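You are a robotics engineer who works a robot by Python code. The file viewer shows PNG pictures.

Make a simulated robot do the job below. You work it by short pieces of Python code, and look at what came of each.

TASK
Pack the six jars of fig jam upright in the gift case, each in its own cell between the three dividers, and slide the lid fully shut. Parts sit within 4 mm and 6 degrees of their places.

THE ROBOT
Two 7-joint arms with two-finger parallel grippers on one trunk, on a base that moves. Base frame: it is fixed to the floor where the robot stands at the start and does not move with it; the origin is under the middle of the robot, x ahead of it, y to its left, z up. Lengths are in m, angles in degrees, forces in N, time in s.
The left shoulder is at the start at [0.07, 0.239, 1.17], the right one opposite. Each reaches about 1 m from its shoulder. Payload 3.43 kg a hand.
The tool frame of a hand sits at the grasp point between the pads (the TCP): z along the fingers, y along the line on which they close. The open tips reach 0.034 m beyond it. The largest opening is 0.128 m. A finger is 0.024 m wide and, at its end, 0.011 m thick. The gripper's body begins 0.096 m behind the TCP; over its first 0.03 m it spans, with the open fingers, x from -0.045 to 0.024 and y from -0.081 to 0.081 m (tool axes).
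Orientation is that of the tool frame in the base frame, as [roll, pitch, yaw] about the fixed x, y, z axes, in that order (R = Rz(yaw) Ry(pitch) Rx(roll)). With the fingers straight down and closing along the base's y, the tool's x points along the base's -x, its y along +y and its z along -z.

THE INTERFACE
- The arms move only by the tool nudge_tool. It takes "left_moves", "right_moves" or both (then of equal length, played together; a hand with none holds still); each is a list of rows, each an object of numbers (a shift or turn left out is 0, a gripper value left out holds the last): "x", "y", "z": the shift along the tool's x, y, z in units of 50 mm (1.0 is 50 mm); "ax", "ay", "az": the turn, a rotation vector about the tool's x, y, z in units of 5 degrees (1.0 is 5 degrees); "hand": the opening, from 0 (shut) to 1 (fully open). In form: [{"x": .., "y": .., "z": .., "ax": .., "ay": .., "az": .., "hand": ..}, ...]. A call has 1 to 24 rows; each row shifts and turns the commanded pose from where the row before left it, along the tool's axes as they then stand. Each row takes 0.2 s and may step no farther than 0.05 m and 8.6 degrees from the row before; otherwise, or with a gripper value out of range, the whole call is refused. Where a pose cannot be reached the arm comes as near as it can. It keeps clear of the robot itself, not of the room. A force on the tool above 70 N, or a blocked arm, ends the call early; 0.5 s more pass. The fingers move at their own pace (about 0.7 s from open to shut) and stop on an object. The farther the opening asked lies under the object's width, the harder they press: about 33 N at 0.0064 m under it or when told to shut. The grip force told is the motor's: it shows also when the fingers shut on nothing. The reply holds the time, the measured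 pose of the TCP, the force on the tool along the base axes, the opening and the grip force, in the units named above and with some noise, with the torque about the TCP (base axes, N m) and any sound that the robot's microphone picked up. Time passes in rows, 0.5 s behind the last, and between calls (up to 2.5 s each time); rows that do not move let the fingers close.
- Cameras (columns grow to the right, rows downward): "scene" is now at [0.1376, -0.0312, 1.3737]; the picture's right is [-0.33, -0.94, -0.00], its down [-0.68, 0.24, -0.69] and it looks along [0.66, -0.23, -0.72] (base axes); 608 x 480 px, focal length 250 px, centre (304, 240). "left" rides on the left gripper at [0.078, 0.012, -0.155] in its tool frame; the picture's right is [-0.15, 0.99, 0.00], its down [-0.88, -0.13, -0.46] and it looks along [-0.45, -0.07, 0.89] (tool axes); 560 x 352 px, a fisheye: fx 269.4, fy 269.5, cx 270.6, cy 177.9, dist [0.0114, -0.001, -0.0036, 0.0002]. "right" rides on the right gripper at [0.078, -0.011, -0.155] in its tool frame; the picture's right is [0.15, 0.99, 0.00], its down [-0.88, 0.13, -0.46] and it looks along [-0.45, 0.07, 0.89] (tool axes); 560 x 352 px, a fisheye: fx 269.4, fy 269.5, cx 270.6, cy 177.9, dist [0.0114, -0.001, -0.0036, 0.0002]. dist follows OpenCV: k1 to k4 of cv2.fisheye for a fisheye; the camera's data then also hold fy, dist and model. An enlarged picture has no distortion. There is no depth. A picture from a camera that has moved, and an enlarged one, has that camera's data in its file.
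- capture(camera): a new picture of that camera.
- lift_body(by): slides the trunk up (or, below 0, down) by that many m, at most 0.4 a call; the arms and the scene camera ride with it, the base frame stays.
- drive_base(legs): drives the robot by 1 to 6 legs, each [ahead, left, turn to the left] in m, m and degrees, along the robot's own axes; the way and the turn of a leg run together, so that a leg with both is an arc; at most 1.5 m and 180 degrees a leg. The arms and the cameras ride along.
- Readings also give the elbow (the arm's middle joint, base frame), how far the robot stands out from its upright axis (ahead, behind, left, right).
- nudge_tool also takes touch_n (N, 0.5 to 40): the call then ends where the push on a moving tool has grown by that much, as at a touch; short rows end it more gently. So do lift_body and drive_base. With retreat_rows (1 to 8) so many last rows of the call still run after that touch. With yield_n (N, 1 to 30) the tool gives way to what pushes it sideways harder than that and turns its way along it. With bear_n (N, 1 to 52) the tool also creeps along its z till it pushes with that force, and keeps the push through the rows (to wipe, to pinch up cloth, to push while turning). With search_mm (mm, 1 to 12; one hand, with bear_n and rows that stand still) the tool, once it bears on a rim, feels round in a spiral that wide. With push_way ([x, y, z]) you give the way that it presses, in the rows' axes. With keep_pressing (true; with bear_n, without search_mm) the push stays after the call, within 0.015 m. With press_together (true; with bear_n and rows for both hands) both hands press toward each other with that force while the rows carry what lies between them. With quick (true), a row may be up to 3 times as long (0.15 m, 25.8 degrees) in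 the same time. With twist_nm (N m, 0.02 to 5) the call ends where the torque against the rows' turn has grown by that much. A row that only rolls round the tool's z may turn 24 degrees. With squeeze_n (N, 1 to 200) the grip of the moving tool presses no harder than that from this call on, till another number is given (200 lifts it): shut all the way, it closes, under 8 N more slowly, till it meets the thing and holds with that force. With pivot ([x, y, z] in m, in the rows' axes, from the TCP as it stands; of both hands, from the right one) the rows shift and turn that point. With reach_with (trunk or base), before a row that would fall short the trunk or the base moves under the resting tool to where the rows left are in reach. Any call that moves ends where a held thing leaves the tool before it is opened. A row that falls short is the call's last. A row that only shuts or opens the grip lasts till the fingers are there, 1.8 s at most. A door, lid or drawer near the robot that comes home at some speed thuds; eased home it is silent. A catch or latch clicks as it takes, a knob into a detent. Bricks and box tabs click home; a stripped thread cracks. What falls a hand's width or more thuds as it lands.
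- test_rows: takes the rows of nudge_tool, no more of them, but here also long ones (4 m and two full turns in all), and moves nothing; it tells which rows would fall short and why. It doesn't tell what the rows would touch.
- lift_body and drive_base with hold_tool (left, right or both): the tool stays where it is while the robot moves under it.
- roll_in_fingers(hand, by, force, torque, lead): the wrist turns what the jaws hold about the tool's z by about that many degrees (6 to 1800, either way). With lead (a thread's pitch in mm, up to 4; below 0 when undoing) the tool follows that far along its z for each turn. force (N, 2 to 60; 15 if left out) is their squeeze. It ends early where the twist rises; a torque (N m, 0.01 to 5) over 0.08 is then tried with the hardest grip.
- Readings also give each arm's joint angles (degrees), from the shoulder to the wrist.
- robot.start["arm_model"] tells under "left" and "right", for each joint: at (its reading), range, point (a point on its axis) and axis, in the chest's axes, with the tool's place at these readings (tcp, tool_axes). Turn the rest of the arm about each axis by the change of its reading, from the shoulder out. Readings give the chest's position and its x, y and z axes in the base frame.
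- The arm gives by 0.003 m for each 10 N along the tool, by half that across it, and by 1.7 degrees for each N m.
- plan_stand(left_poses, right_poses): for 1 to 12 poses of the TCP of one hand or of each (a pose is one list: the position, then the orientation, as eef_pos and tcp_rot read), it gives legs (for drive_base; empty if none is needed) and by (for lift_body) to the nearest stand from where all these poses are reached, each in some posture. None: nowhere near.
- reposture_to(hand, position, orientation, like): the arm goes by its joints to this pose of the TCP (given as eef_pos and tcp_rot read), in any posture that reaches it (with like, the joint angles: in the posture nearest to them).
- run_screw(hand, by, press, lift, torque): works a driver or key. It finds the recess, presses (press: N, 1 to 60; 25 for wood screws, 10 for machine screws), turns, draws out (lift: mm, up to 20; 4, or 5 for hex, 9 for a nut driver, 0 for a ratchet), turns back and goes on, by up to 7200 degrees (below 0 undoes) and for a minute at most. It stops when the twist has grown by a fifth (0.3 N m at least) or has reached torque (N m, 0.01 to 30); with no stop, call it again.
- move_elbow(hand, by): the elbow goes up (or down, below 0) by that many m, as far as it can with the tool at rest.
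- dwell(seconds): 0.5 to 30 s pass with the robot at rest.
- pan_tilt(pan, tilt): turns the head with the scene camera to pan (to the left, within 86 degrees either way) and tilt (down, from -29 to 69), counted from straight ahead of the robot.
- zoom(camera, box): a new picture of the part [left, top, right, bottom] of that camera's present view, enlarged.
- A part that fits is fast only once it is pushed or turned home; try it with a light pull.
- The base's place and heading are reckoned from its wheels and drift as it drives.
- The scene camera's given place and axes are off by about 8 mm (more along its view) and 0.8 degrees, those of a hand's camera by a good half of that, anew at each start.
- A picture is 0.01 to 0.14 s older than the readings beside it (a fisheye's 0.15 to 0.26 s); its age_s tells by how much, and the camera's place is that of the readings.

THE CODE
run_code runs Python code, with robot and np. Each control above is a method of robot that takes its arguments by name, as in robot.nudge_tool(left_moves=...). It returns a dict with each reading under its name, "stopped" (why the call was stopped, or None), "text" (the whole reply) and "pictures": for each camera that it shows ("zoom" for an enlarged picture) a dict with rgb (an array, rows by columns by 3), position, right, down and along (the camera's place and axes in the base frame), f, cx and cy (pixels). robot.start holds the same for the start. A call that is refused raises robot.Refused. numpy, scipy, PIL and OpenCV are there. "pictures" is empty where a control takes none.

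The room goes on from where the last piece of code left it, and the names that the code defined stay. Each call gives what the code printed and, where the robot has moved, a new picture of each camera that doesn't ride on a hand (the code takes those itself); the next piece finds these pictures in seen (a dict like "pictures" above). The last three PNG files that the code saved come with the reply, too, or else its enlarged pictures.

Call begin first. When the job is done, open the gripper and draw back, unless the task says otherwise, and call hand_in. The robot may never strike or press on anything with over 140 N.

Request:
begin()

```text
The code runs in /workdir/runs/start0.
time_s: 0.0
left_eef_pos: [0.5226, 0.0045, 1.0848]
left_tcp_rot: [179.8, -0.1, -180.0]
left_contact_force: [0.5, 1.1, 0.5]
left_ft_torque: [0.0, 0.03, -0.02]
left_finger_gap: 0.1279
left_gripper_force: 0.1
left_joint angles: [96.3, 16.3, -73.7, 104.0, -79.6, 105.8, -89.9]
left_elbow: [0.4878, 0.3284, 1.2241]
right_eef_pos: [0.3872, -0.461, 1.1093]
right_tcp_rot: [180.0, -0.1, 180.0]
right_contact_force: [-0.3, -0.1, -1.3]
right_ft_torque: [0.0, 0.0, -0.02]
right_finger_gap: 0.1279
right_gripper_force: 0.0
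right_joint angles: [2.5, 111.3, 12.7, 124.5, -64.1, 89.8, -143.6]
right_elbow: [0.0962, -0.6367, 1.3311]
trunk travel left (down, up): [-0.65, 0.29]
robot x, y, heading: [0.0013, -0.001, 0.2]
stands out: [0.584, 0.299, 0.395, 0.724]
chest position: [0.0042, -0.0019, 1.17]
chest axes: [[1.0, 0.0, -0.0033], [0.0, 1.0, 0.0017], [0.0033, -0.0017, 1.0]]
head pan, tilt: [-19.2, 45.8]
at 0 s; pictures: scene
```

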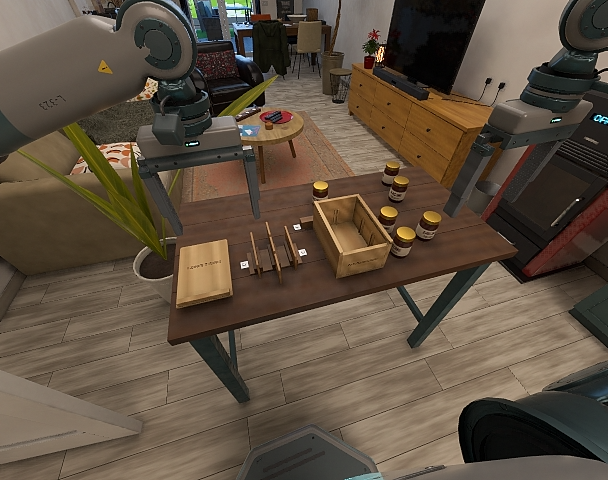

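```python
print(robot.start.keys())
print(robot.start['arm_model'])
for b in ([160,200,330,330],[290,150,460,290]):
    r=robot.zoom(camera='scene',box=b)
    print(r['text'])
    print({k:v for k,v in r['pictures']['zoom'].items() if k!='rgb'}, r['pictures']['zoom']['rgb'].shape)
```

```text
dict_keys(['stopped', 'text', 'time_s', 'left_eef_pos', 'left_tcp_rot', 'left_contact_force', 'left_ft_torque', 'left_finger_gap', 'left_gripper_force', 'left_joint angles', 'left_elbow', 'right_eef_pos', 'right_tcp_rot', 'right_contact_force', 'right_ft_torque', 'right_finger_gap', 'right_gripper_force', 'right_joint angles', 'right_elbow', 'trunk travel left (down, up)', 'robot x, y, heading', 'stands out', 'chest position', 'chest axes', 'head pan, tilt', 'pictures', 'arm_model'])
{'left': {'at': [96.28, 16.25, -73.72, 103.99, -79.57, 105.84, -89.95], 'range': [[-66.0, 170.0], [-23.0, 147.0], [-147.0, 147.0], [2.0, 144.0], [-164.0, 164.0], [-115.0, 115.0], [-172.0, 172.0]], 'point': [[0.0662, 0.1653, 0.0003], [0.0662, 0.2414, 0.0002], [0.1888, 0.2774, 0.014], [0.4825, 0.3313, 0.0564], [0.5144, 0.2294, 0.0919], [0.5139, 0.0093, 0.1549], [0.5142, 0.0092, 0.0999]], 'axis': [[0.0, -1.0, 0.0017], [-0.1125, 0.0017, 0.9936], [-0.9539, -0.28, -0.1076], [0.186, -0.2708, -0.9445], [0.0023, 0.9614, -0.2752], [1.0, -0.0008, 0.0055], [-0.0055, 0.0024, 1.0]], 'slides': [False, False, False, False, False, False, False], 'tcp': [0.5151, 0.0088, -0.0811], 'tool_axes': [[-1.0, -0.0001, -0.0055], [-0.0001, 1.0, -0.0024], [0.0055, -0.0024, -1.0]]}, 'right': {'at': [2.46, 111.28, 12.72, 124.52, -64.07, 89.79, -143.58], 'range': [[-66.0, 170.0], [-23.0, 147.0], [-147.0, 147.0], [2.0, 144.0], [-164.0, 164.0], [-115.0, 115.0], [-172.0, 172.0]], 'point': [[0.0662, -0.1613, 0.0008], [0.0662, -0.2375, 0.001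], [0.064, -0.3571, 0.0478], [0.0905, -0.6338, 0.1651], [0.1946, -0.5933, 0.1795], [0.3787, -0.4574, 0.1794], [0.379, -0.4575, 0.1244]], 'axis': [[0.0, -1.0, 0.0017], [-0.9989, -0.0001, -0.0462], [-0.0168, -0.9312, 0.3641], [-0.262, 0.3555, 0.8972], [0.8045, 0.5939, -0.0004], [-0.5939, 0.8045, -0.0049], [0.0055, -0.002, -1.0]], 'slides': [False, False, False, False, False, False, False], 'tcp': [0.38, -0.4579, -0.0566], 'tool_axes': [[-1.0, -0.0003, -0.0055], [-0.0003, 1.0, -0.002], [0.0055, -0.002, -1.0]]}}
3.58 times; it has an f, cx and cy of its own
{'position': array([ 0.1376, -0.0312,  1.3737]), 'right': array([-3.286e-01, -9.445e-01, -5.000e-04]), 'down': array([-0.6794,  0.2368, -0.6945]), 'along': array([ 0.6561, -0.2278, -0.7195]), 'f': 894.2, 'cx': 515.0, 'cy': 150.6, 'age_s': 0.051} (480, 608, 3)
3.43 times; it has an f, cx and cy of its own
{'position': array([ 0.1376, -0.0312,  1.3737]), 'right': array([-3.286e-01, -9.445e-01, -5.000e-04]), 'down': array([-0.6794,  0.2368, -0.6945]), 'along': array([ 0.6561, -0.2278, -0.7195]), 'f': 857.2, 'cx': 60.6, 'cy': 308.6, 'age_s': 0.051} (480, 608, 3)
at 0 s; pictures: 002_zoom.png, 003_zoom.png
```

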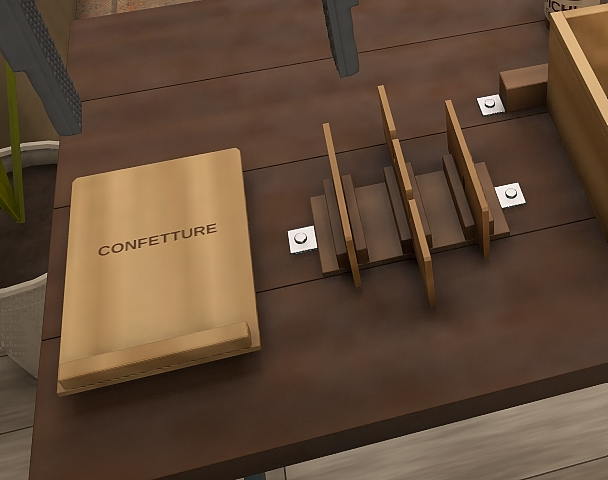

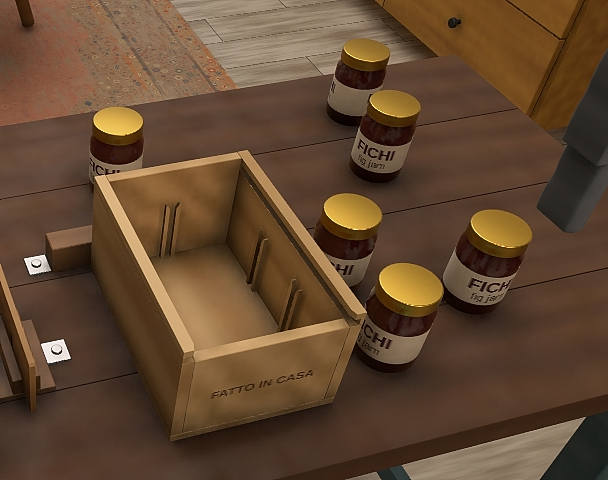

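```python
from PIL import Image
import cv2, json
def save(p,name):
    Image.fromarray(p['rgb'] if isinstance(p,dict) else p).save(name)
def info(p): return {k:(np.round(v,4).tolist() if isinstance(v,np.ndarray) else v) for k,v in p.items() if k!='rgb'}
r=robot.capture(camera='left'); L0=r['pictures']['left']; print(info(L0)); save(L0,'l0.png')
r=robot.capture(camera='right'); R0=r['pictures']['right']; print(info(R0)); save(R0,'r0.png')
r=robot.zoom(camera='scene',box=[230,210,320,290]); Z0=r['pictures']['zoom']; save(Z0,'z0.png')
```

```text
{'position': [0.4446, 0.0144, 1.2407], 'right': [0.1455, 0.9893, 0.0006], 'down': [0.8814, -0.1299, 0.4541], 'along': [0.4493, -0.0655, -0.891], 'f': 269.4, 'cx': 270.6, 'cy': 177.9, 'fy': 269.5, 'dist': [0.0114, -0.001, -0.0036, 0.0002], 'model': 'fisheye', 'age_s': 0.209}
{'position': [0.3104, -0.4731, 1.2641], 'right': [-0.1461, 0.9893, 0.0023], 'down': [0.8812, 0.1291, 0.4548], 'along': [0.4496, 0.0685, -0.8906], 'f': 269.4, 'cx': 270.6, 'cy': 177.9, 'fy': 269.5, 'dist': [0.0114, -0.001, -0.0036, 0.0002], 'model': 'fisheye', 'age_s': 0.232}
at 0 s; pictures: l0.png, r0.png, z0.png
```

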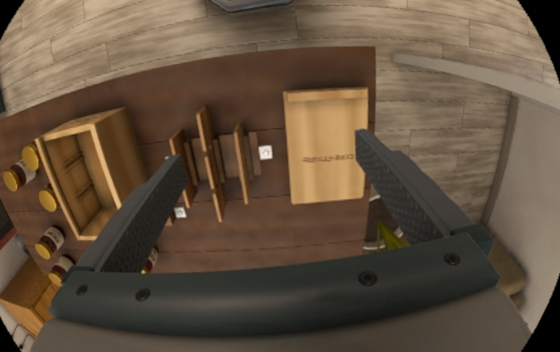

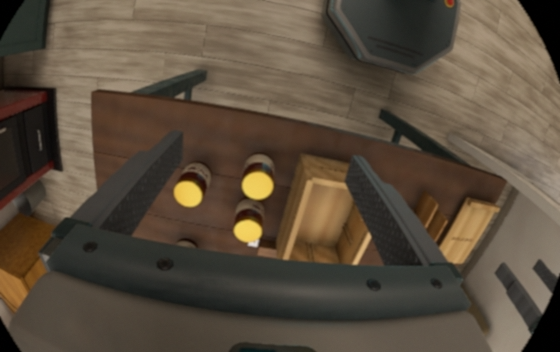

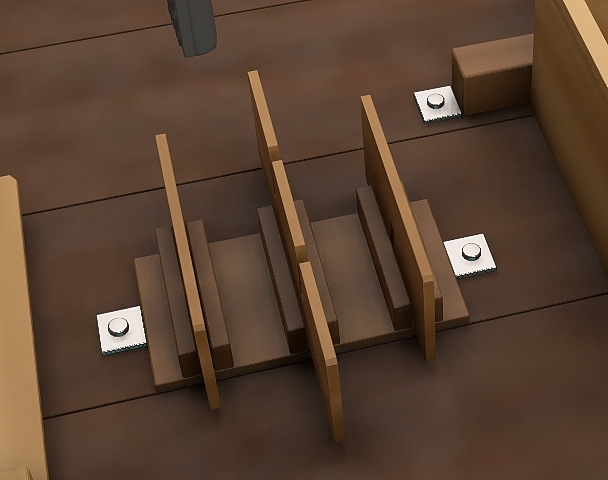

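```python
from scipy.spatial.transform import Rotation as Rot
np.set_printoptions(precision=4,suppress=True,linewidth=160)
def ray(p,u,v):
    if p.get('model')=='fisheye':
        K=np.array([[p['f'],0,p['cx']],[0,p['fy'],p['cy']],[0,0,1.]])
        x,y=cv2.fisheye.undistortPoints(np.array([[[u,v]]],float),K,np.array(p['dist'],float))[0,0]
    else:
        x=(u-p['cx'])/p['f']; y=(v-p['cy'])/p.get('fy',p['f'])
    d=x*np.array(p['right'])+y*np.array(p['down'])+np.array(p['along'])
    return np.array(p['position']),d/np.linalg.norm(d)
def proj(p,X):
    X=np.atleast_2d(np.array(X,float))-np.array(p['position'])
    c=np.stack([X@np.array(p['right']),X@np.array(p['down']),X@np.array(p['along'])],1)
    if p.get('model')=='fisheye':
        r=np.hypot(c[:,0],c[:,1])+1e-12; th=np.arctan2(r,c[:,2]); k=p['dist']
        td=th*(1+k[0]*th**2+k[1]*th**4+k[2]*th**6+k[3]*th**8)
        return np.stack([p['f']*td*c[:,0]/r+p['cx'],p['fy']*td*c[:,1]/r+p['cy']],1)
    return np.stack([p['f']*c[:,0]/c[:,2]+p['cx'],p.get('fy',p['f'])*c[:,1]/c[:,2]+p['cy']],1)
def onz(p,u,v,z):
    o,d=ray(p,u,v); return o+d*(z-o[2])/d[2]
def tri(*obs):
    A=np.zeros((3,3));b=np.zeros(3);rs=[]
    for p,u,v in obs:
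        o,d=ray(p,u,v);M=np.eye(3)-np.outer(d,d);A+=M;b+=M@o;rs.append((o,M))
    X=np.linalg.solve(A,b)
    return X,[round(float(np.linalg.norm(M@(X-o))),4) for o,M in rs]
def zoom(cam,box):
    return robot.zoom(camera=cam,box=box)['pictures']['zoom']
def cap(cam):
    return robot.capture(camera=cam)['pictures'][cam]
S0=robot.start['pictures']['scene']
print('bolt L',tri((Z0,118,326),(L0,265.5,152)))
print('bolt stop',tri((Z0,435,100),(L0,180,213)))
print('table corner',tri((S0,168,341),(L0,375,46),(R0,504,179)))
print('table corner R',tri((S0,517,253),(R0,92,91)))
print('jar',tri((S0,431,217),(R0,188,193)), tri((S0,405,234),(R0,258,185)),tri((S0,388,212),(R0,248,230)))
print('lid',tri((S0,227,239),(L0,291,204)),tri((S0,180,248),(L0,366,200)))
print('long div',tri((Z0,253,72),(L0,219,220)),tri((Z0,336,358),(L0,199,110)))
```

```text
bolt L (array([ 0.6059, -0.0168,  0.8231]), [0.0009, 0.0009])
bolt stop (array([ 0.7081, -0.2046,  0.8188]), [0.0, 0.0])
table corner (array([0.4599, 0.189 , 0.7893]), [0.005, 0.008, 0.0062])
table corner R (array([ 0.4064, -0.8259,  0.7837]), [0.0032, 0.0032])
jar (array([ 0.5514, -0.5778,  0.8823]), [0.0003, 0.0003]) (array([ 0.5176, -0.4623,  0.8813]), [0.0016, 0.0016]) (array([ 0.6129, -0.4685,  0.8826]), [0.0003, 0.0003])
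lid (array([0.7009, 0.014 , 0.843 ]), [0.0009, 0.0009]) (array([0.724 , 0.1527, 0.8289]), [0.0015, 0.0015])
long div (array([ 0.688 , -0.1067,  0.8854]), [0.0002, 0.0002]) (array([ 0.508 , -0.0965,  0.8825]), [0.0024, 0.0024])
at 0 s; pictures: none, as the robot has not moved
```

```python
ST={'r':robot.start}
def upd(r):
    if 'right_eef_pos' in r: ST['r']=r
    return r
def pose(h,r=None):
    r=r or ST['r']
    return np.array(r[h+'_eef_pos'],float),Rot.from_euler('xyz',r[h+'_tcp_rot'],degrees=True).as_matrix()
def Rz(a): return Rot.from_euler('z',a,degrees=True).as_matrix()
def Ry(a): return Rot.from_euler('y',a,degrees=True).as_matrix()
def Rx(a): return Rot.from_euler('x',a,degrees=True).as_matrix()
RD=np.diag([-1.,1,-1])
def down(yaw=0): return Rz(yaw)@RD
def mkrows(p0,R0,p1,R1,step=0.04,astep=7.5,hand=None,nmin=1):
    rv=Rot.from_matrix(R0.T@R1).as_rotvec()
    n=int(max(nmin,np.ceil(np.linalg.norm(p1-p0)/step),np.ceil(np.degrees(np.linalg.norm(rv))/astep)))
    rows=[];R=R0.copy();dR=Rot.from_rotvec(rv/n).as_matrix()
    for i in range(n):
        d=R.T@((p1-p0)/n)/0.05; a=np.degrees(rv/n)/5
        row=dict(x=float(d[0]),y=float(d[1]),z=float(d[2]),ax=float(a[0]),ay=float(a[1]),az=float(a[2]))
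        if hand is not None: row['hand']=float(hand)
        rows.append(row);R=R@dR
    return rows
def brief(r,h):
    print(h,'pos',r[h+'_eef_pos'],'rot',r[h+'_tcp_rot'],'F',r[h+'_contact_force'],'T',r[h+'_ft_torque'],'gap',r[h+'_finger_gap'],'gf',r[h+'_gripper_force'],'stop:',r['stopped'])
def nudge(h,rows,**kw):
    r=upd(robot.nudge_tool(**{h+'_moves':rows},**kw)); return r
def goto(h,p,R=None,step=0.04,astep=7.5,hand=None,quiet=False,nmin=1,**kw):
    p0,R0=pose(h); R=R0 if R is None else R
    rows=mkrows(p0,R0,np.array(p,float),R,step,astep,hand,nmin)
    for i in range(0,len(rows),24):
        r=nudge(h,rows[i:i+24],**kw)
        if r['stopped']: break
    if not quiet or r['stopped']: brief(r,h)
    return r
def test(h,p,R):
    p0,R0=pose(h)
    rows=mkrows(p0,R0,np.array(p,float),R,0.2,30)
    print(robot.test_rows(**{h+'_moves':rows})['text'])
r=goto('right',[0.60,-0.36,1.08],down(0))
print(r['text']); print(r['pictures'].keys())
R1=cap('right'); save(R1,'r1.png')
```

```text
right pos [0.5989, -0.3597, 1.0809] rot [180.0, -0.1, 180.0] F [0.3, 0.7, 0.4] T [0.02, -0.04, -0.03] gap 0.1279 gf 0.0 stop: None
time_s: 2.6
left_eef_pos: [0.5224, 0.0045, 1.0851]
left_tcp_rot: [179.8, -0.1, -180.0]
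left_contact_force: [-0.1, 0.2, 0.1]
left_ft_torque: [0.0, 0.0, 0.02]
left_finger_gap: 0.1279
left_gripper_force: 0.0
left_joint angles: [96.4, 16.1, -73.7, 104.1, -79.4, 105.9, -89.7]
left_elbow: [0.4863, 0.3282, 1.2228]
right_eef_pos: [0.5989, -0.3597, 1.0809]
right_tcp_rot: [180.0, -0.1, 180.0]
right_contact_force: [0.3, 0.7, 0.4]
right_ft_torque: [0.02, -0.04, -0.03]
right_finger_gap: 0.1279
right_gripper_force: 0.0
right_joint angles: [-42.0, 136.4, 38.8, 97.5, -58.2, 74.2, -145.9]
right_elbow: [0.3051, -0.5213, 1.3952]
right joints allow a turn about the tool's z of: [320.0, -30.0]
trunk travel left (down, up): [-0.65, 0.29]
robot x, y, heading: [0.0013, -0.001, 0.2]
stands out: [0.653, 0.299, 0.395, 0.61]
chest position: [0.0052, -0.0015, 1.1693]
chest axes: [[1.0, 0.0001, -0.0041], [-0.0001, 1.0, 0.0012], [0.0041, -0.0012, 1.0]]
head pan, tilt: [-19.2, 45.8]
dict_keys([])
at 3 s; pictures: scene, r1.png
```

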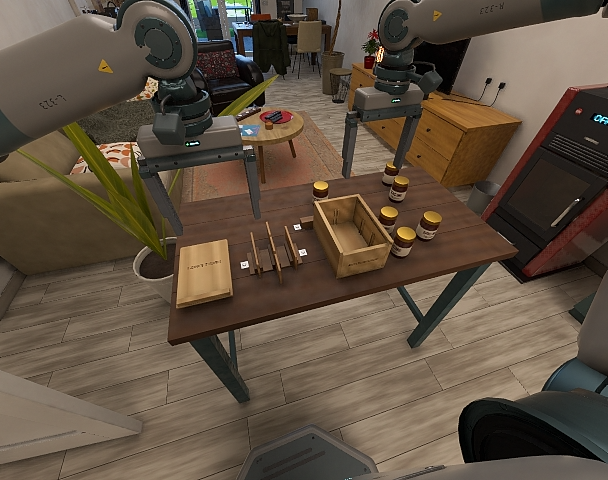

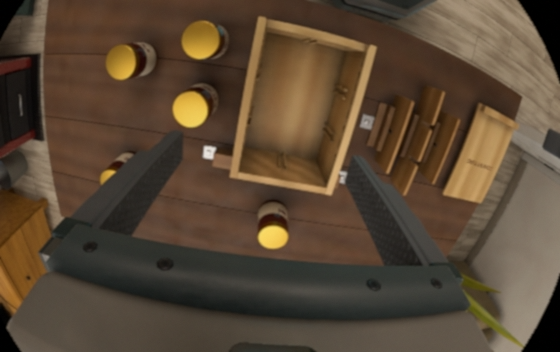

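```python
V={}
V['a1']=zoom('right',[190,0,400,210]); print(info(V['a1']),V['a1']['rgb'].shape); save(V['a1'],'a1.png')
V['a2']=zoom('right',[330,60,500,220]); print(info(V['a2']),V['a2']['rgb'].shape); save(V['a2'],'a2.png')
```

```text
{'position': [0.5208, -0.371, 1.2362], 'right': [-0.1458, 0.9893, 0.0021], 'down': [0.8814, 0.129, 0.4544], 'along': [0.4493, 0.0681, -0.8907], 'f': 569.8, 'cx': 206.6, 'cy': 485.6, 'age_s': 0.237} (560, 560, 3)
{'position': [0.5208, -0.371, 1.2362], 'right': [-0.1458, 0.9893, 0.0021], 'down': [0.8814, 0.129, 0.4544], 'along': [0.4493, 0.0681, -0.8907], 'f': 549.0, 'cx': -123.9, 'cy': 397.9, 'age_s': 0.237} (560, 560, 3)
at 3 s; pictures: a1.png, a2.png
```

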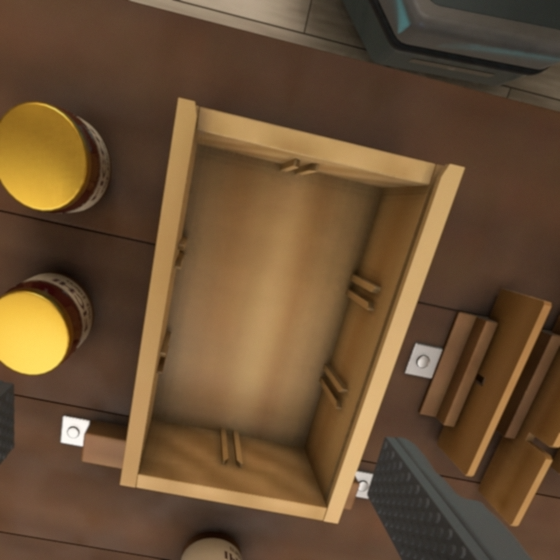

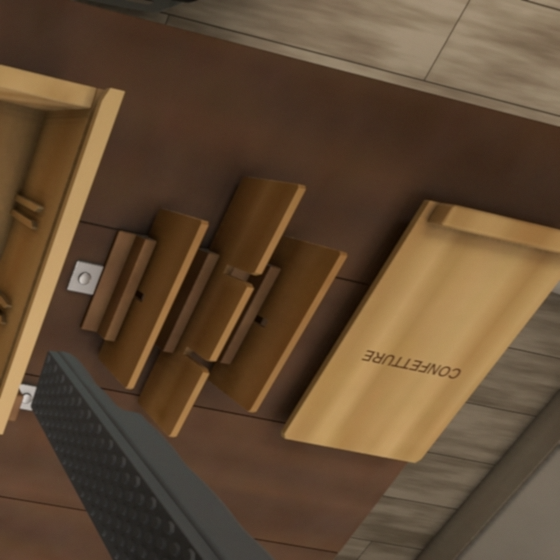

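```python
def zoomat(cam,X,half,base=None):
    base=base or cap(cam)
    u,v=proj(base,X)[0]
    H,W=base['rgb'].shape[:2]
    u=np.clip(u,half,W-half); v=np.clip(v,half,H-half)
    p=zoom(cam,[int(u-half),int(v-half),int(u+half),int(v+half)])
    if cam!='scene': p['tool']=pose(cam); p['cam']=cam
    return p
for k in ('a1','a2'): V[k]['tool']=pose('right'); V[k]['cam']='right'
r=goto('right',[0.61,-0.36,1.05],down(-90))
robot.dwell(seconds=0.5)
b=cap('right'); save(b,'r2.png')
V['b1']=zoomat('right',[0.6,-0.32,0.87],115,b); save(V['b1'],'b1.png')
print(r['text'])
```

```text
right pos [0.6116, -0.3606, 1.0498] rot [-179.9, -0.2, 89.9] F [0.3, 0.5, 0.4] T [-0.01, 0.03, -0.01] gap 0.1279 gf 0.0 stop: None
time_s: 5.8
left_eef_pos: [0.5227, 0.0042, 1.085]
left_tcp_rot: [179.8, -0.1, -180.0]
left_contact_force: [0.3, -0.4, 0.2]
left_ft_torque: [0.0, 0.02, -0.01]
left_finger_gap: 0.1279
left_gripper_force: 0.0
left_joint angles: [96.5, 16.1, -73.7, 104.0, -79.4, 106.0, -89.7]
left_elbow: [0.4865, 0.3282, 1.2231]
right_eef_pos: [0.6116, -0.3606, 1.0498]
right_tcp_rot: [-179.9, -0.2, 89.9]
right_contact_force: [0.3, 0.5, 0.4]
right_ft_torque: [-0.01, 0.03, -0.01]
right_finger_gap: 0.1279
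right_gripper_force: 0.0
right_joint angles: [-43.3, 139.0, 34.1, 96.7, -56.9, 68.5, -57.6]
right_elbow: [0.3225, -0.5072, 1.3931]
right joints allow a turn about the tool's z of: [230.0, -120.0]
trunk travel left (down, up): [-0.65, 0.29]
robot x, y, heading: [0.0013, -0.001, 0.2]
stands out: [0.692, 0.299, 0.395, 0.597]
chest position: [0.0052, -0.0013, 1.1691]
chest axes: [[1.0, 0.0, -0.0044], [0.0, 1.0, 0.0013], [0.0044, -0.0013, 1.0]]
head pan, tilt: [-19.2, 45.8]
at 6 s; pictures: scene, r2.png, b1.png
```

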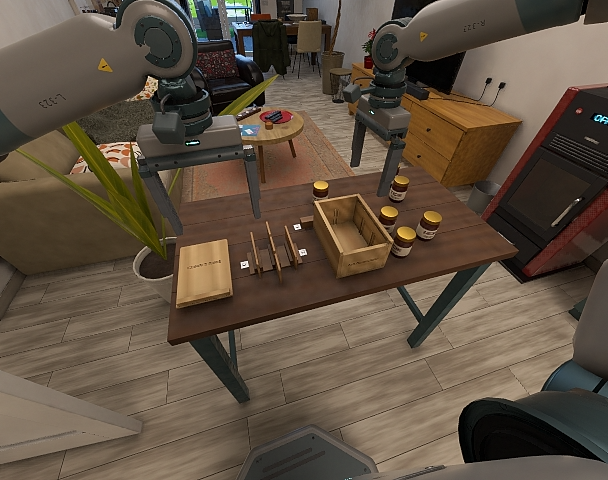

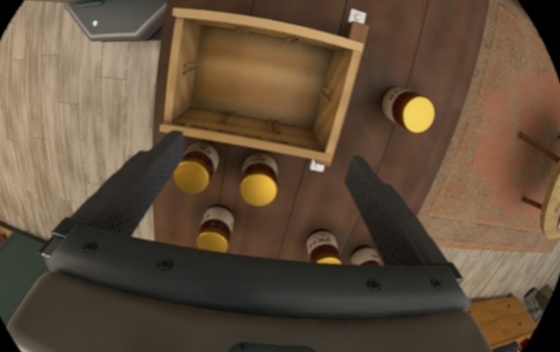

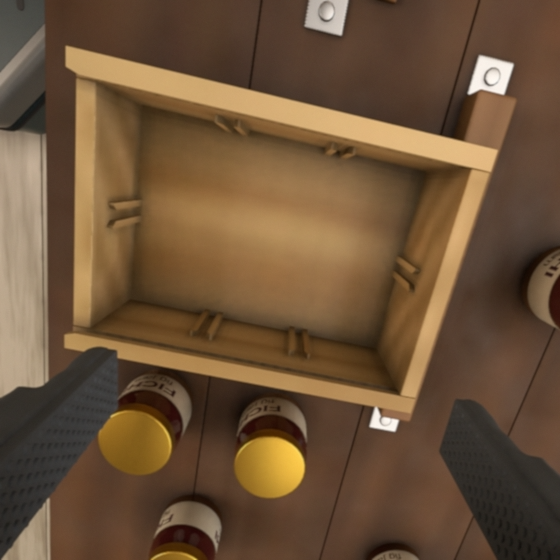

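```python
r=goto('right',[0.57,-0.32,1.05],down(-135))
r=goto('right',[0.54,-0.29,1.05],down(-180))
upd(robot.dwell(seconds=0.5))
b=cap('right')
V['c1']=zoomat('right',[0.6,-0.32,0.87],120,b); save(V['c1'],'c1.png')
V['c2']=zoomat('right',[0.6,-0.13,0.85],90,b); save(V['c2'],'c2.png')
```

```text
right pos [0.5686, -0.3194, 1.0484] rot [179.6, -0.1, 45.3] F [0.8, 0.0, -0.6] T [0.0, -0.02, -0.02] gap 0.1279 gf 0.1 stop: None
right pos [0.5407, -0.2898, 1.0504] rot [179.7, 0.1, -0.2] F [-0.6, -0.3, 0.0] T [0.01, 0.01, -0.01] gap 0.1279 gf 0.0 stop: None
at 10 s; pictures: scene, c1.png, c2.png
```

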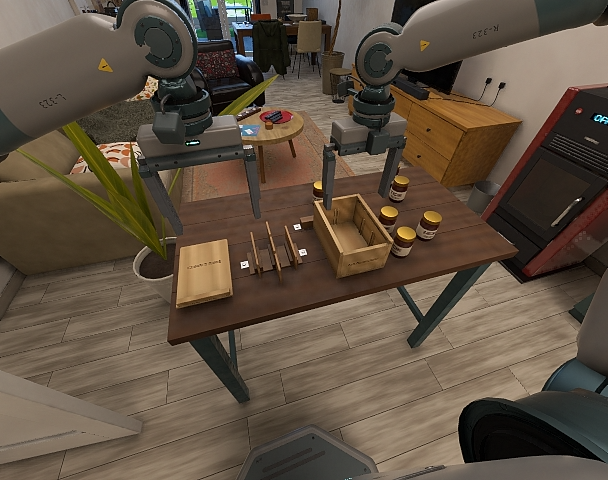

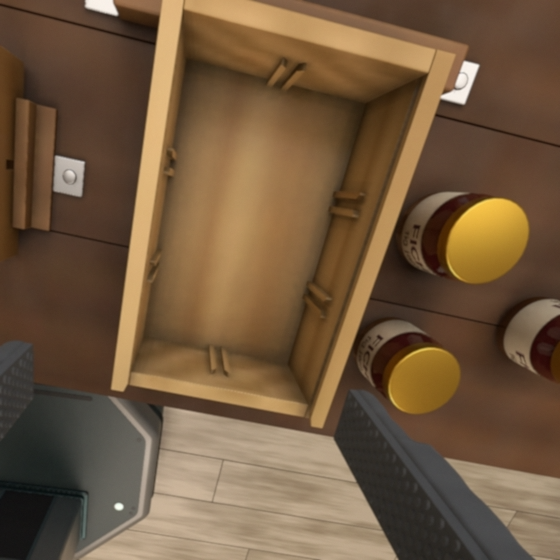

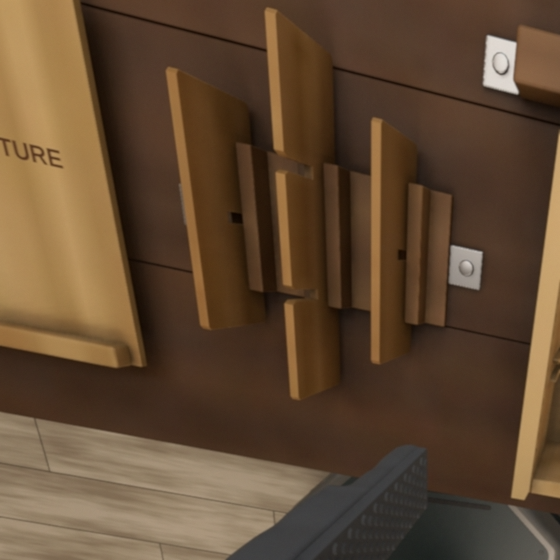

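```python
r=goto('left',[0.48,0.30,1.12],down(0))
r=goto('right',[0.56,-0.12,1.05],down(-180))
upd(robot.dwell(seconds=0.5))
b=cap('right')
V['d1']=zoomat('right',[0.6,-0.11,0.85],95,b); save(V['d1'],'d1.png')
V['d2']=zoomat('right',[0.6,0.08,0.83],95,b); save(V['d2'],'d2.png')
V['d3']=zoomat('right',[0.6,-0.32,0.87],100,b); save(V['d3'],'d3.png')
```

```text
left pos [0.4791, 0.3025, 1.1191] rot [-179.6, 0.0, 180.0] F [0.3, -0.2, -0.8] T [0.0, -0.05, 0.03] gap 0.1279 gf 0.1 stop: None
right pos [0.5547, -0.1399, 1.0503] rot [-179.8, -0.2, 0.2] F [-0.4, -0.2, -0.4] T [0.0, -0.02, 0.0] gap 0.1279 gf 0.0 stop: None
at 16 s; pictures: scene, d1.png, d2.png, d3.png
```

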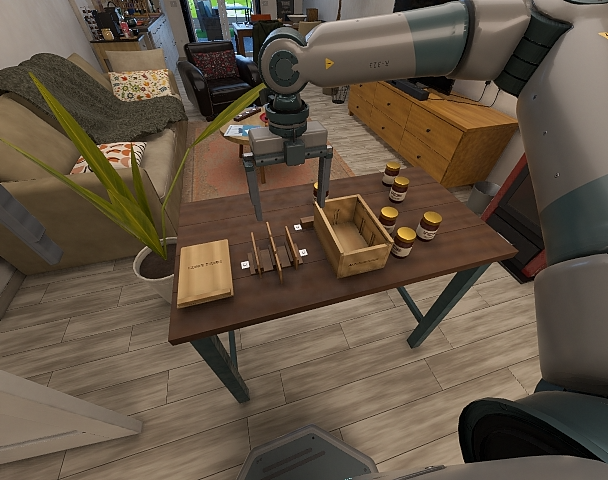

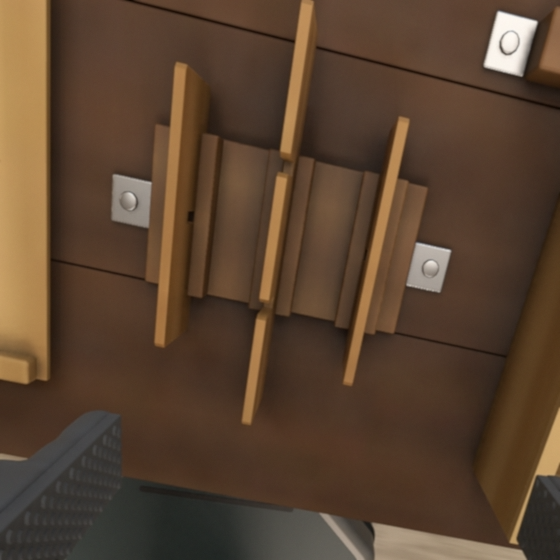

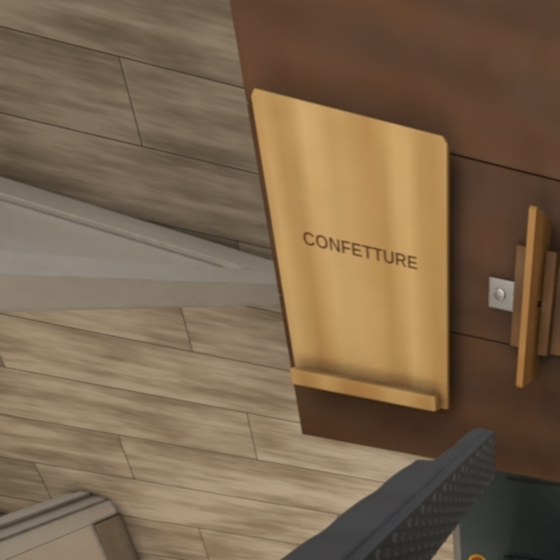

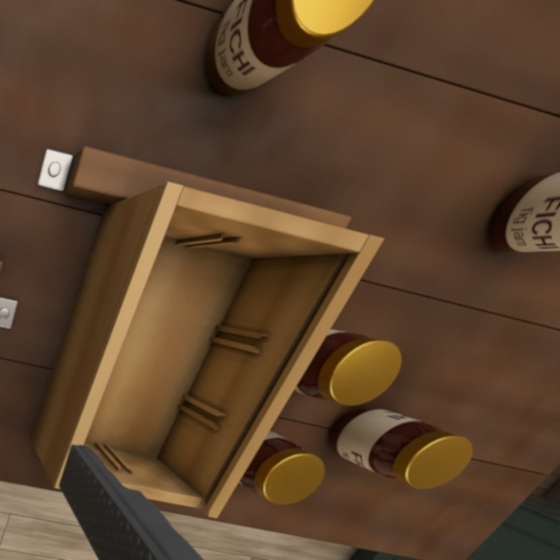

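```python
print(ST['r']['text'])
def rpy(R): return Rot.from_matrix(R).as_euler('xyz',degrees=True).tolist()
for p,yaw in (([0.6,-0.10,0.88],-180),([0.6,-0.10,1.0],-180),([0.52,0.08,0.86],-90),([0.52,0.08,1.0],-90)):
    print(p,yaw); test('right',np.array(p),down(yaw))
```

```text
time_s: 16.2
left_eef_pos: [0.479, 0.303, 1.1191]
left_tcp_rot: [-179.6, 0.0, 180.0]
left_contact_force: [1.2, 0.0, -0.6]
left_mean force: [-0.27, -0.04, 0.1]
left_ft_torque: [-0.02, 0.0, 0.0]
left_finger_gap: 0.1279
left_gripper_force: 0.1
left_joint angles: [109.0, 57.4, -82.4, 119.4, -68.9, 104.8, -114.5]
left_elbow: [0.3113, 0.5837, 1.2614]
right_eef_pos: [0.5547, -0.14, 1.0504]
right_tcp_rot: [-179.9, -0.2, 0.1]
right_contact_force: [-0.2, 0.0, 0.6]
right_mean force: [-0.05, -0.06, 0.09]
right_ft_torque: [0.01, 0.0, 0.0]
right_finger_gap: 0.1279
right_gripper_force: 0.1
right_joint angles: [-65.9, 146.3, 75.9, 108.8, -71.4, 83.1, 71.6]
right_elbow: [0.416, -0.4505, 1.3159]
trunk travel left (down, up): [-0.65, 0.29]
robot x, y, heading: [0.0013, -0.001, 0.2]
stands out: [0.656, 0.299, 0.658, 0.525]
chest position: [0.0049, -0.0001, 1.1711]
chest axes: [[1.0, 0.0, -0.0039], [0.0, 1.0, -0.0007], [0.0039, 0.0007, 1.0]]
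head pan, tilt: [-19.2, 45.8]
[0.6, -0.1, 0.88] -180
right hand would fall short: row 1 (row 1: joint 1, 2 at its end (1 is at the shoulder); short by 0.17 m and 0.0 degrees; another posture of the arm reaches the last pose; with reach_with the robot looks for a place from which the rows are in reach)
[0.6, -0.1, 1.0] -180
right hand would fall short: row 1 (row 1: joint 1, 2 at its end (1 is at the shoulder); short by 0.074 m and 0.0 degrees; another posture of the arm reaches the last pose; with reach_with the robot looks for a place from which the rows are in reach)
[0.52, 0.08, 0.86] -90
right hand would fall short: row 1, 2, 3 (row 1: joint 1, 2 at its end (1 is at the shoulder); short by 0.094 m and 28.0 degrees; another posture of the arm reaches the last pose; with reach_with the robot looks for a place from which the rows are in reach)
[0.52, 0.08, 1.0] -90
right hand would fall short: row 1, 2, 3 (row 1: joint 1, 2 at its end (1 is at the shoulder); short by 0.072 m and 28.0 degrees; another posture of the arm reaches the last pose; with reach_with the robot looks for a place from which the rows are in reach)
at 16 s; pictures: scene
```

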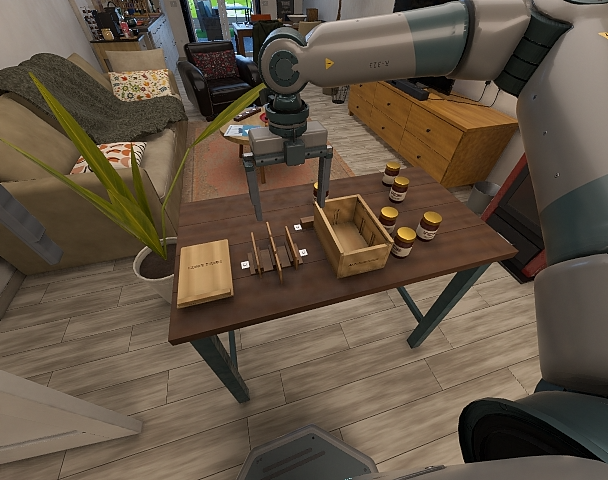

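```python
from scipy.optimize import least_squares
AM=robot.start['arm_model']
def fk(h,q,r=None,pts=False):
    r=r or ST['r']; m=AM[h]
    R=np.eye(3);t=np.zeros(3);P=[]
    for i in range(7):
        a=np.array(m['axis'][i]);a/=np.linalg.norm(a);p=np.array(m['point'][i])
        P.append(R@p+t)
        Ri=Rot.from_rotvec(a*np.radians(q[i]-m['at'][i])).as_matrix()
        t=t+R@(p-Ri@p);R=R@Ri
    C=np.array(r['chest axes']).T;c=np.array(r['chest position'])
    pos=C@(R@np.array(m['tcp'])+t)+c; Rt=C@R@np.array(m['tool_axes']).T
    if pts: return pos,Rt,np.array([C@p+c for p in P])
    return pos,Rt
print(fk('right',ST['r']['right_joint angles'],pts=True))
def ik(h,p,R,q0,w=0.002):
    rg=np.array(AM[h]['range']);mid=rg.mean(1);half=(rg[:,1]-rg[:,0])/2
    def f(q):
        pp,RR=fk(h,q)
        return np.r_[(pp-p)*10,Rot.from_matrix(RR.T@R).as_rotvec()*3,w*10*((q-mid)/half)**3]
    s=least_squares(f,np.clip(q0,rg[:,0]+1,rg[:,1]-1),bounds=(rg[:,0],rg[:,1]))
    return s.x,np.linalg.norm(s.fun[:6])
for p,yaw in (([0.55,-0.2,1.08],-180),([0.6,-0.10,0.88],-180),([0.6,-0.10,0.88],0),([0.6,-0.32,0.88],0),([0.6,-0.32,0.88],-90),([0.52,0.08,0.86],-90),([0.52,0.08,0.86],90),([0.30,-0.32,0.95],-90),([0.30,-0.32,0.95],90),([0.8,-0.6,0.88],0),([0.55,-0.58,0.88],0)):
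    q,e=ik('right',np.array(p),down(yaw),np.array([100,40,-90,105,-70,90,0.]))
    print(p,yaw,np.round(q),round(e,4),fk('right',q,pts=True)[2][3])
```

```text
(array([ 0.5527, -0.1389,  1.0537]), array([[ 1.    , -0.0003,  0.0058],
       [-0.0003, -1.    ,  0.0041],
       [ 0.0058, -0.0041, -1.    ]]), array([[ 0.0711, -0.1614,  1.1718],
       [ 0.0712, -0.2376,  1.172 ],
       [ 0.1687, -0.3087,  1.2158],
       [ 0.4159, -0.4486,  1.3177],
       [ 0.4794, -0.3556,  1.3159],
       [ 0.5514, -0.14  ,  1.2897],
       [ 0.5517, -0.1397,  1.2347]]))
[0.55, -0.2, 1.08] -180 [ 117.   41. -104.  109.  -70.   88.   66.] 0.0 [ 0.3828 -0.494   1.3191]
[0.6, -0.1, 0.88] -180 [  93.   27. -102.   99.  -90.   79.   72.] 0.0 [ 0.4671 -0.4038  1.1827]
[0.6, -0.1, 0.88] 0 [  93.   27. -102.   99.  -90.   79. -108.] 0.0 [ 0.4671 -0.4037  1.1826]
[0.6, -0.32, 0.88] 0 [  90.   52.  -99.  102.  -92.   81. -130.] 0.0001 [ 0.3615 -0.5541  1.1679]
[0.6, -0.32, 0.88] -90 [ 90.  52. -99. 102. -92.  81. -40.] 0.0 [ 0.3614 -0.5542  1.167 ]
[0.52, 0.08, 0.86] -90 [  91.    6. -103.   98.  -91.   77.    2.] 0.0 [ 0.5005 -0.2492  1.1711]
[0.52, 0.08, 0.86] 90 [ 116.   -9. -136.   98.  -60.   42.  172.] 0.0005 [ 0.459  -0.1513  1.3351]
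[0.3, -0.32, 0.95] -90 [ 81.  75. -76. 144. -81.  95. -21.] 0.5289 [ 0.2112 -0.6435  1.1577]
[0.3, -0.32, 0.95] 90 [ 82.  75. -77. 144. -81.  94. 159.] 0.5295 [ 0.211  -0.6436  1.1598]
[0.8, -0.6, 0.88] 0 [  88.   44.  -99.   45.  -90.   76. -172.] 0.7618 [ 0.4006 -0.5128  1.1577]
[0.55, -0.58, 0.88] 0 [  83.   74.  -89.   90.  -92.   84. -164.] 0.0002 [ 0.2194 -0.6404  1.1544]
at 16 s; pictures: none, as the robot has not moved
```

```python
r=goto('right',[0.52,-0.35,1.13],down(-180))
p=np.array([0.52,-0.33,1.13]);R=down(-180)
q,e=ik('right',p,R,np.array([100,40,-90,105,-70,90,60.])); print(q,e)
try:
    r=upd(robot.reposture_to(hand='right',position=p.tolist(),orientation=rpy(R),like=q.tolist())); print(r['text'])
except robot.Refused as ex: print(ex)
```

```text
right pos [0.5209, -0.3503, 1.1295] rot [-179.8, -0.2, 0.2] F [-0.1, 0.5, 0.2] T [-0.01, 0.0, -0.03] gap 0.1279 gf 0.0 stop: None
[ 124.4428   56.344  -104.7285  110.0244  -67.5237   96.9892   52.638 ] 7.724696526564323e-05
time_s: 26.8
left_eef_pos: [0.4789, 0.3023, 1.1194]
left_tcp_rot: [-179.6, 0.0, 180.0]
left_contact_force: [0.3, 0.0, 0.2]
left_ft_torque: [-0.01, 0.01, 0.02]
left_finger_gap: 0.1279
left_gripper_force: 0.0
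left_joint angles: [109.4, 57.4, -82.7, 119.2, -68.8, 104.7, -114.7]
left_elbow: [0.3115, 0.581, 1.2567]
right_eef_pos: [0.5194, -0.3294, 1.1289]
right_tcp_rot: [179.9, 0.0, 0.0]
right_contact_force: [-0.1, -0.7, 0.2]
right_ft_torque: [-0.01, 0.01, 0.0]
right_finger_gap: 0.1279
right_gripper_force: 0.1
right_joint angles: [122.4, 56.5, -101.3, 110.4, -68.1, 98.7, 53.7]
right_elbow: [0.2934, -0.5781, 1.3041]
trunk travel left (down, up): [-0.65, 0.29]
robot x, y, heading: [0.0013, -0.001, 0.2]
stands out: [0.62, 0.299, 0.657, 0.657]
chest position: [0.004, -0.0006, 1.1691]
chest axes: [[1.0, 0.0, -0.0034], [0.0, 1.0, 0.0001], [0.0034, -0.0001, 1.0]]
head pan, tilt: [-19.2, 45.8]
at 27 s; pictures: scene
```

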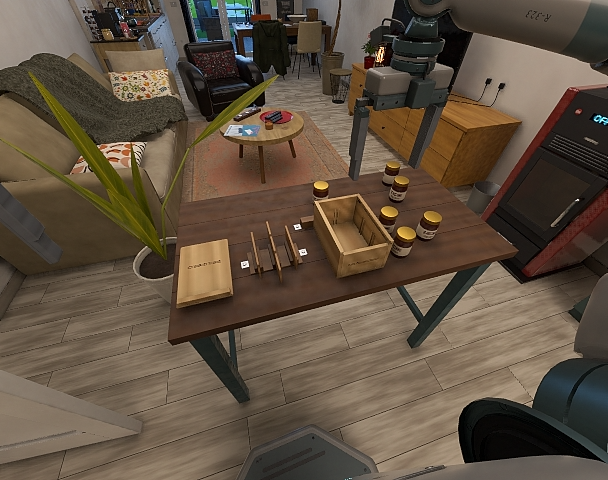

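```python
def settle(t=0.5): return upd(robot.dwell(seconds=t))
r=goto('right',[0.60,-0.15,1.04],down(-180)); settle()
b=cap('right'); V['e1']=zoomat('right',[0.62,-0.13,0.84],110,b); save(V['e1'],'e1.png')
r=goto('right',[0.62,-0.20,1.04],down(-90)); settle()
b=cap('right'); V['f1']=zoomat('right',[0.62,-0.13,0.84],110,b); save(V['f1'],'f1.png')
r=goto('right',[0.62,-0.12,1.04],down(0)); settle()
b=cap('right'); V['g1']=zoomat('right',[0.62,-0.13,0.84],110,b); save(V['g1'],'g1.png')
```

```text
right pos [0.6014, -0.1512, 1.0414] rot [179.8, 0.1, 0.1] F [0.5, 0.3, -0.8] T [0.0, 0.0, 0.02] gap 0.1279 gf 0.1 stop: None
right pos [0.6203, -0.201, 1.0383] rot [179.9, -0.2, 90.2] F [0.4, -0.5, 0.2] T [0.0, 0.01, -0.02] gap 0.1279 gf 0.2 stop: None
right pos [0.6197, -0.1193, 1.0408] rot [-179.7, 0.0, 179.7] F [-0.1, -0.9, 1.1] T [-0.02, 0.0, 0.02] gap 0.1279 gf 0.0 stop: None
at 36 s; pictures: scene, e1.png, f1.png, g1.png
```

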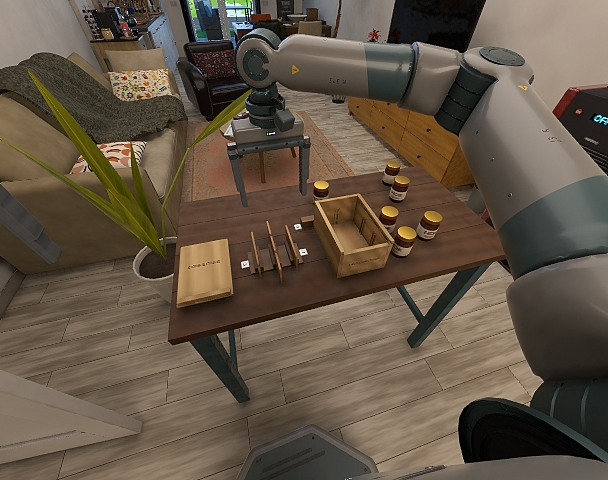

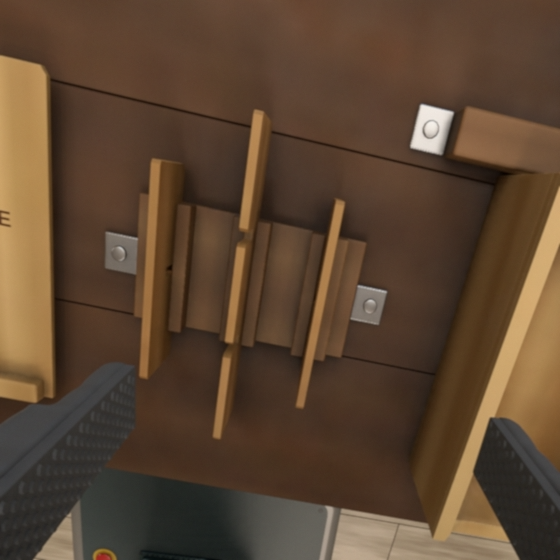

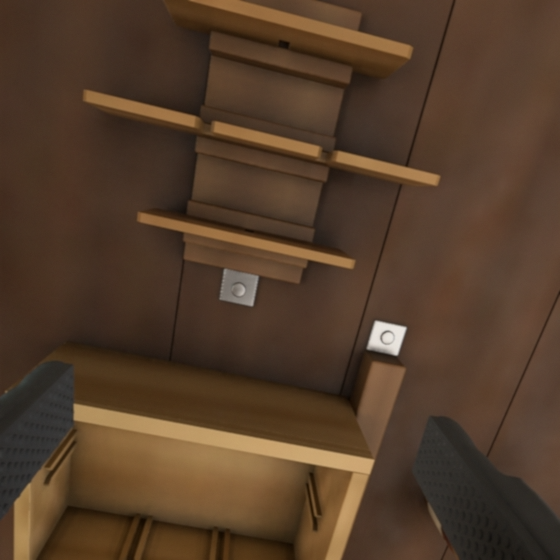

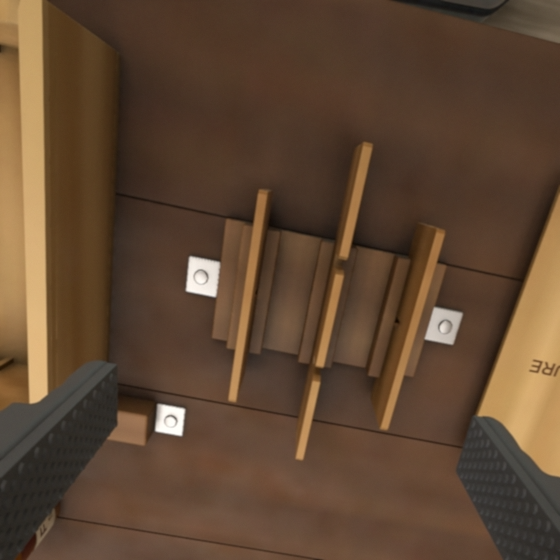

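```python
OBS={
'a1':dict(bR=(422,361),bS2=(73,431),NR=(179,98),NL=(463,167),FR=(121,485),FL=(338,522)),
'a2':dict(bR=(84,278),NL=(123,91),Rn=(203,222),Rf=(131,388),Ln=(302,186),Lf=(174,435),Qn=(343,254),Qf=(253,411)),
'b1':dict(bR=(326,11),bS=(492,76),NL=(66,46),FL=(498,150),NR=(65,347),FR=(411,413)),
'c1':dict(bR=(69,177),NL=(112,390),NR=(323,428),FR=(454,54)),
'c2':dict(bS=(500,63),bR=(466,268),NL=(512,497),Lf=(271,9),Ln=(295,398),Rf=(377,119),Rn=(376,362),Qf=(172,69),Qn=(206,329)),
'd1':dict(bL=(128,201),bR=(430,268),bS=(509,42),Qf=(181,63),Qn=(160,346),Ln=(247,423),Rf=(403,118),Rn=(349,385)),
'd2':dict(bL=(499,294)),
'd3':dict(bS=(54,169),FL=(166,182),FR=(384,238),NR=(217,518)),
'e1':dict(bL=(119,254),bR=(370,306),bS=(430,129),Lf=(259,111),Ln=(217,438),Rf=(340,200),Rn=(300,407),Qf=(156,160),Qn=(145,378),NL=(433,540)),
'f1':dict(bR=(238,289),bS=(387,337),Ln=(84,96),Lf=(439,181),Rn=(138,217),Rf=(354,264),Qf=(412,52),FL=(374,459)),
'g1':dict(bR=(201,276),bL=(445,326),bS=(171,421),Ln=(367,143),Lf=(300,459),Rn=(265,190),Rf=(233,402),Qn=(440,230),Qf=(384,429)),
}
del OBS['a1']['bS2']
CAL={'right':np.zeros(6),'left':np.zeros(6),'scene':np.zeros(6)}
def corr(p,c=None,cam=None,extra=None):
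    c=CAL[cam or p.get('cam','right')] if c is None else c
    A=np.stack([p['right'],p['down'],p['along']],1).astype(float)
    U,_,Vt=np.linalg.svd(A);A=U@Vt
    pos=np.array(p['position'])+A@c[:3]; A=A@Rot.from_rotvec(c[3:6]).as_matrix()
    if extra is not None:
        pos=pos+extra[:3]; A=Rot.from_rotvec(extra[3:]).as_matrix()@A
    q=dict(p);q.update(position=pos,right=A[:,0],down=A[:,1],along=A[:,2]);return q
names=sorted({n for o in OBS.values() for n in o}); keys=list(OBS)
X0=np.array([tri(*[(V[k],*o[n]) for k,o in OBS.items() if n in o])[0] for n in names])
def res(x,full=False):
    c=x[:6];X=x[6:6+3*len(names)].reshape(-1,3);E=x[6+3*len(names):].reshape(-1,6);out=[];lab=[]
    for i,(k,o) in enumerate(OBS.items()):
        p=corr(V[k],c,extra=E[i])
        for n,uv in o.items():
            out+=list(proj(p,X[names.index(n)])[0]-uv);lab.append((k,n))
    if full: return np.array(out).reshape(-1,2),lab
    return np.r_[out,c[:3]/0.005,c[3:]/0.01,(E[:,:3]/0.0003).ravel(),(E[:,3:]/0.0007).ravel()]
x0=np.r_[np.zeros(6),X0.ravel(),np.zeros(6*len(keys))]
print('rms before',np.sqrt((res(x0,True)[0]**2).mean()))
s=least_squares(res,x0,loss='soft_l1',x_scale=0.001)
e,lab=res(s.x,True);print('rms',np.sqrt((e**2).mean()))
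print([(l,np.round(v,1).tolist()) for l,v in zip(lab,e) if np.abs(v).max()>1.5])
CAL['right']=s.x[:6];print(s.x[:3],np.degrees(s.x[3:6]))
PT=dict(zip(names,s.x[6:6+3*len(names)].reshape(-1,3)))
for n in names: print(n,PT[n])
print(np.sqrt(np.diag(np.linalg.inv(s.jac.T@s.jac)))[:9])
EX=dict(zip(keys,s.x[6+3*len(names):].reshape(-1,6)))
```

```text
rms before 2.8273552010626157
rms 0.5694820065160169
[(('a2', 'Rf'), [-1.6, 0.2]), (('a2', 'Lf'), [-1.7, 0.9]), (('d1', 'Rn'), [-1.0, -1.5]), (('g1', 'Rn'), [-1.7, 0.1])]
[ 0.0019  0.0013 -0.0003] [ 0.1503  0.1193 -0.0649]
FL [ 0.6988 -0.2534  0.9116]
FR [ 0.6914 -0.3972  0.9133]
Lf [ 0.7051 -0.107   0.8692]
Ln [ 0.5192 -0.0976  0.8698]
NL [ 0.4895 -0.2433  0.9116]
NR [ 0.4824 -0.3873  0.9123]
Qf [ 0.6755 -0.0554  0.869 ]
Qn [ 0.554  -0.0502  0.8705]
Rf [ 0.6705 -0.1545  0.8687]
Rn [ 0.5485 -0.1488  0.8682]
bL [ 0.6163 -0.0155  0.8094]
bR [ 0.6073 -0.1885  0.8078]
bS [ 0.7168 -0.2048  0.8088]
[0.0006 0.0024 0.0045 0.0021 0.0017 0.0018 0.0005 0.0004 0.0052]
at 36 s; pictures: none, as the robot has not moved
```

```python
def grip(h,o,n=1,**kw):
    r=nudge(h,[dict(hand=float(o))]+[dict()]*(n-1),**kw); brief(r,h); return r
r=goto('right',[0.594,-0.2535,1.0],down(-2.8),hand=0)
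r=goto('right',[0.594,-0.2535,0.958],down(-2.8))
r=goto('right',[0.594,-0.2535,0.935],down(-2.8),step=0.002,touch_n=3)
print(r['text'])
r=settle(1.0); brief(r,'right'); print(r['right_mean force'])
save(zoom('scene',[290,170,400,280]),'s.png')
```

```text
right pos [0.5956, -0.2538, 0.9982] rot [179.9, 0.1, 177.4] F [-1.2, 0.6, 1.0] T [0.03, 0.01, -0.04] gap 0.0002 gf 26.2 stop: None
right pos [0.5928, -0.2537, 0.9584] rot [-180.0, 0.1, 177.4] F [0.0, -0.3, -0.4] T [-0.05, 0.0, 0.02] gap 0.0002 gf 26.0 stop: None
right pos [0.5951, -0.2547, 0.9437] rot [-179.9, 0.0, 176.9] F [0.3, 0.0, 0.5] T [-0.02, 0.0, -0.01] gap 0.0002 gf 25.7 stop: stopped in row 10 (right hand): the force on the tool changed by as much as was asked; the commanded pose now lies on the row's line, as far along as the tool got
time_s: 41.0
left_eef_pos: [0.4788, 0.3032, 1.1188]
left_tcp_rot: [-179.6, 0.0, 180.0]
left_contact_force: [0.2, 0.2, 0.5]
left_ft_torque: [-0.01, -0.02, -0.02]
left_finger_gap: 0.1279
left_gripper_force: 0.0
left_joint angles: [109.1, 57.5, -82.8, 119.5, -69.1, 104.4, -114.6]
left_elbow: [0.3135, 0.5843, 1.2599]
right_eef_pos: [0.5951, -0.2547, 0.9437]
right_tcp_rot: [-179.9, 0.0, 176.9]
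right_contact_force: [0.3, 0.0, 0.5]
right_ft_torque: [-0.02, 0.0, -0.01]
right_finger_gap: 0.0002
right_gripper_force: 25.7
right_joint angles: [93.2, 46.3, -93.1, 105.5, -88.3, 88.6, -117.7]
right_elbow: [0.3891, -0.5272, 1.1898]
right joints allow a turn about the tool's z of: [290.0, -50.0]
trunk travel left (down, up): [-0.653, 0.287]
robot x, y, heading: [0.0013, -0.001, 0.2]
stands out: [0.648, 0.299, 0.658, 0.599]
chest position: [0.0044, -0.0004, 1.1708]
chest axes: [[1.0, 0.0001, -0.004], [-0.0001, 1.0, -0.0003], [0.004, 0.0003, 1.0]]
head pan, tilt: [-19.2, 45.8]
stopped in row 10 (right hand): the force on the tool changed by as much as was asked; the commanded pose now lies on the row's line, as far along as the tool got
right pos [0.5949, -0.255, 0.9438] rot [-179.9, 0.0, 176.9] F [0.1, -0.1, -0.3] T [0.01, -0.01, 0.0] gap 0.0002 gf 26.0 stop: None
[-0.16, -0.15, -0.2]
at 42 s; pictures: scene, s.png
```

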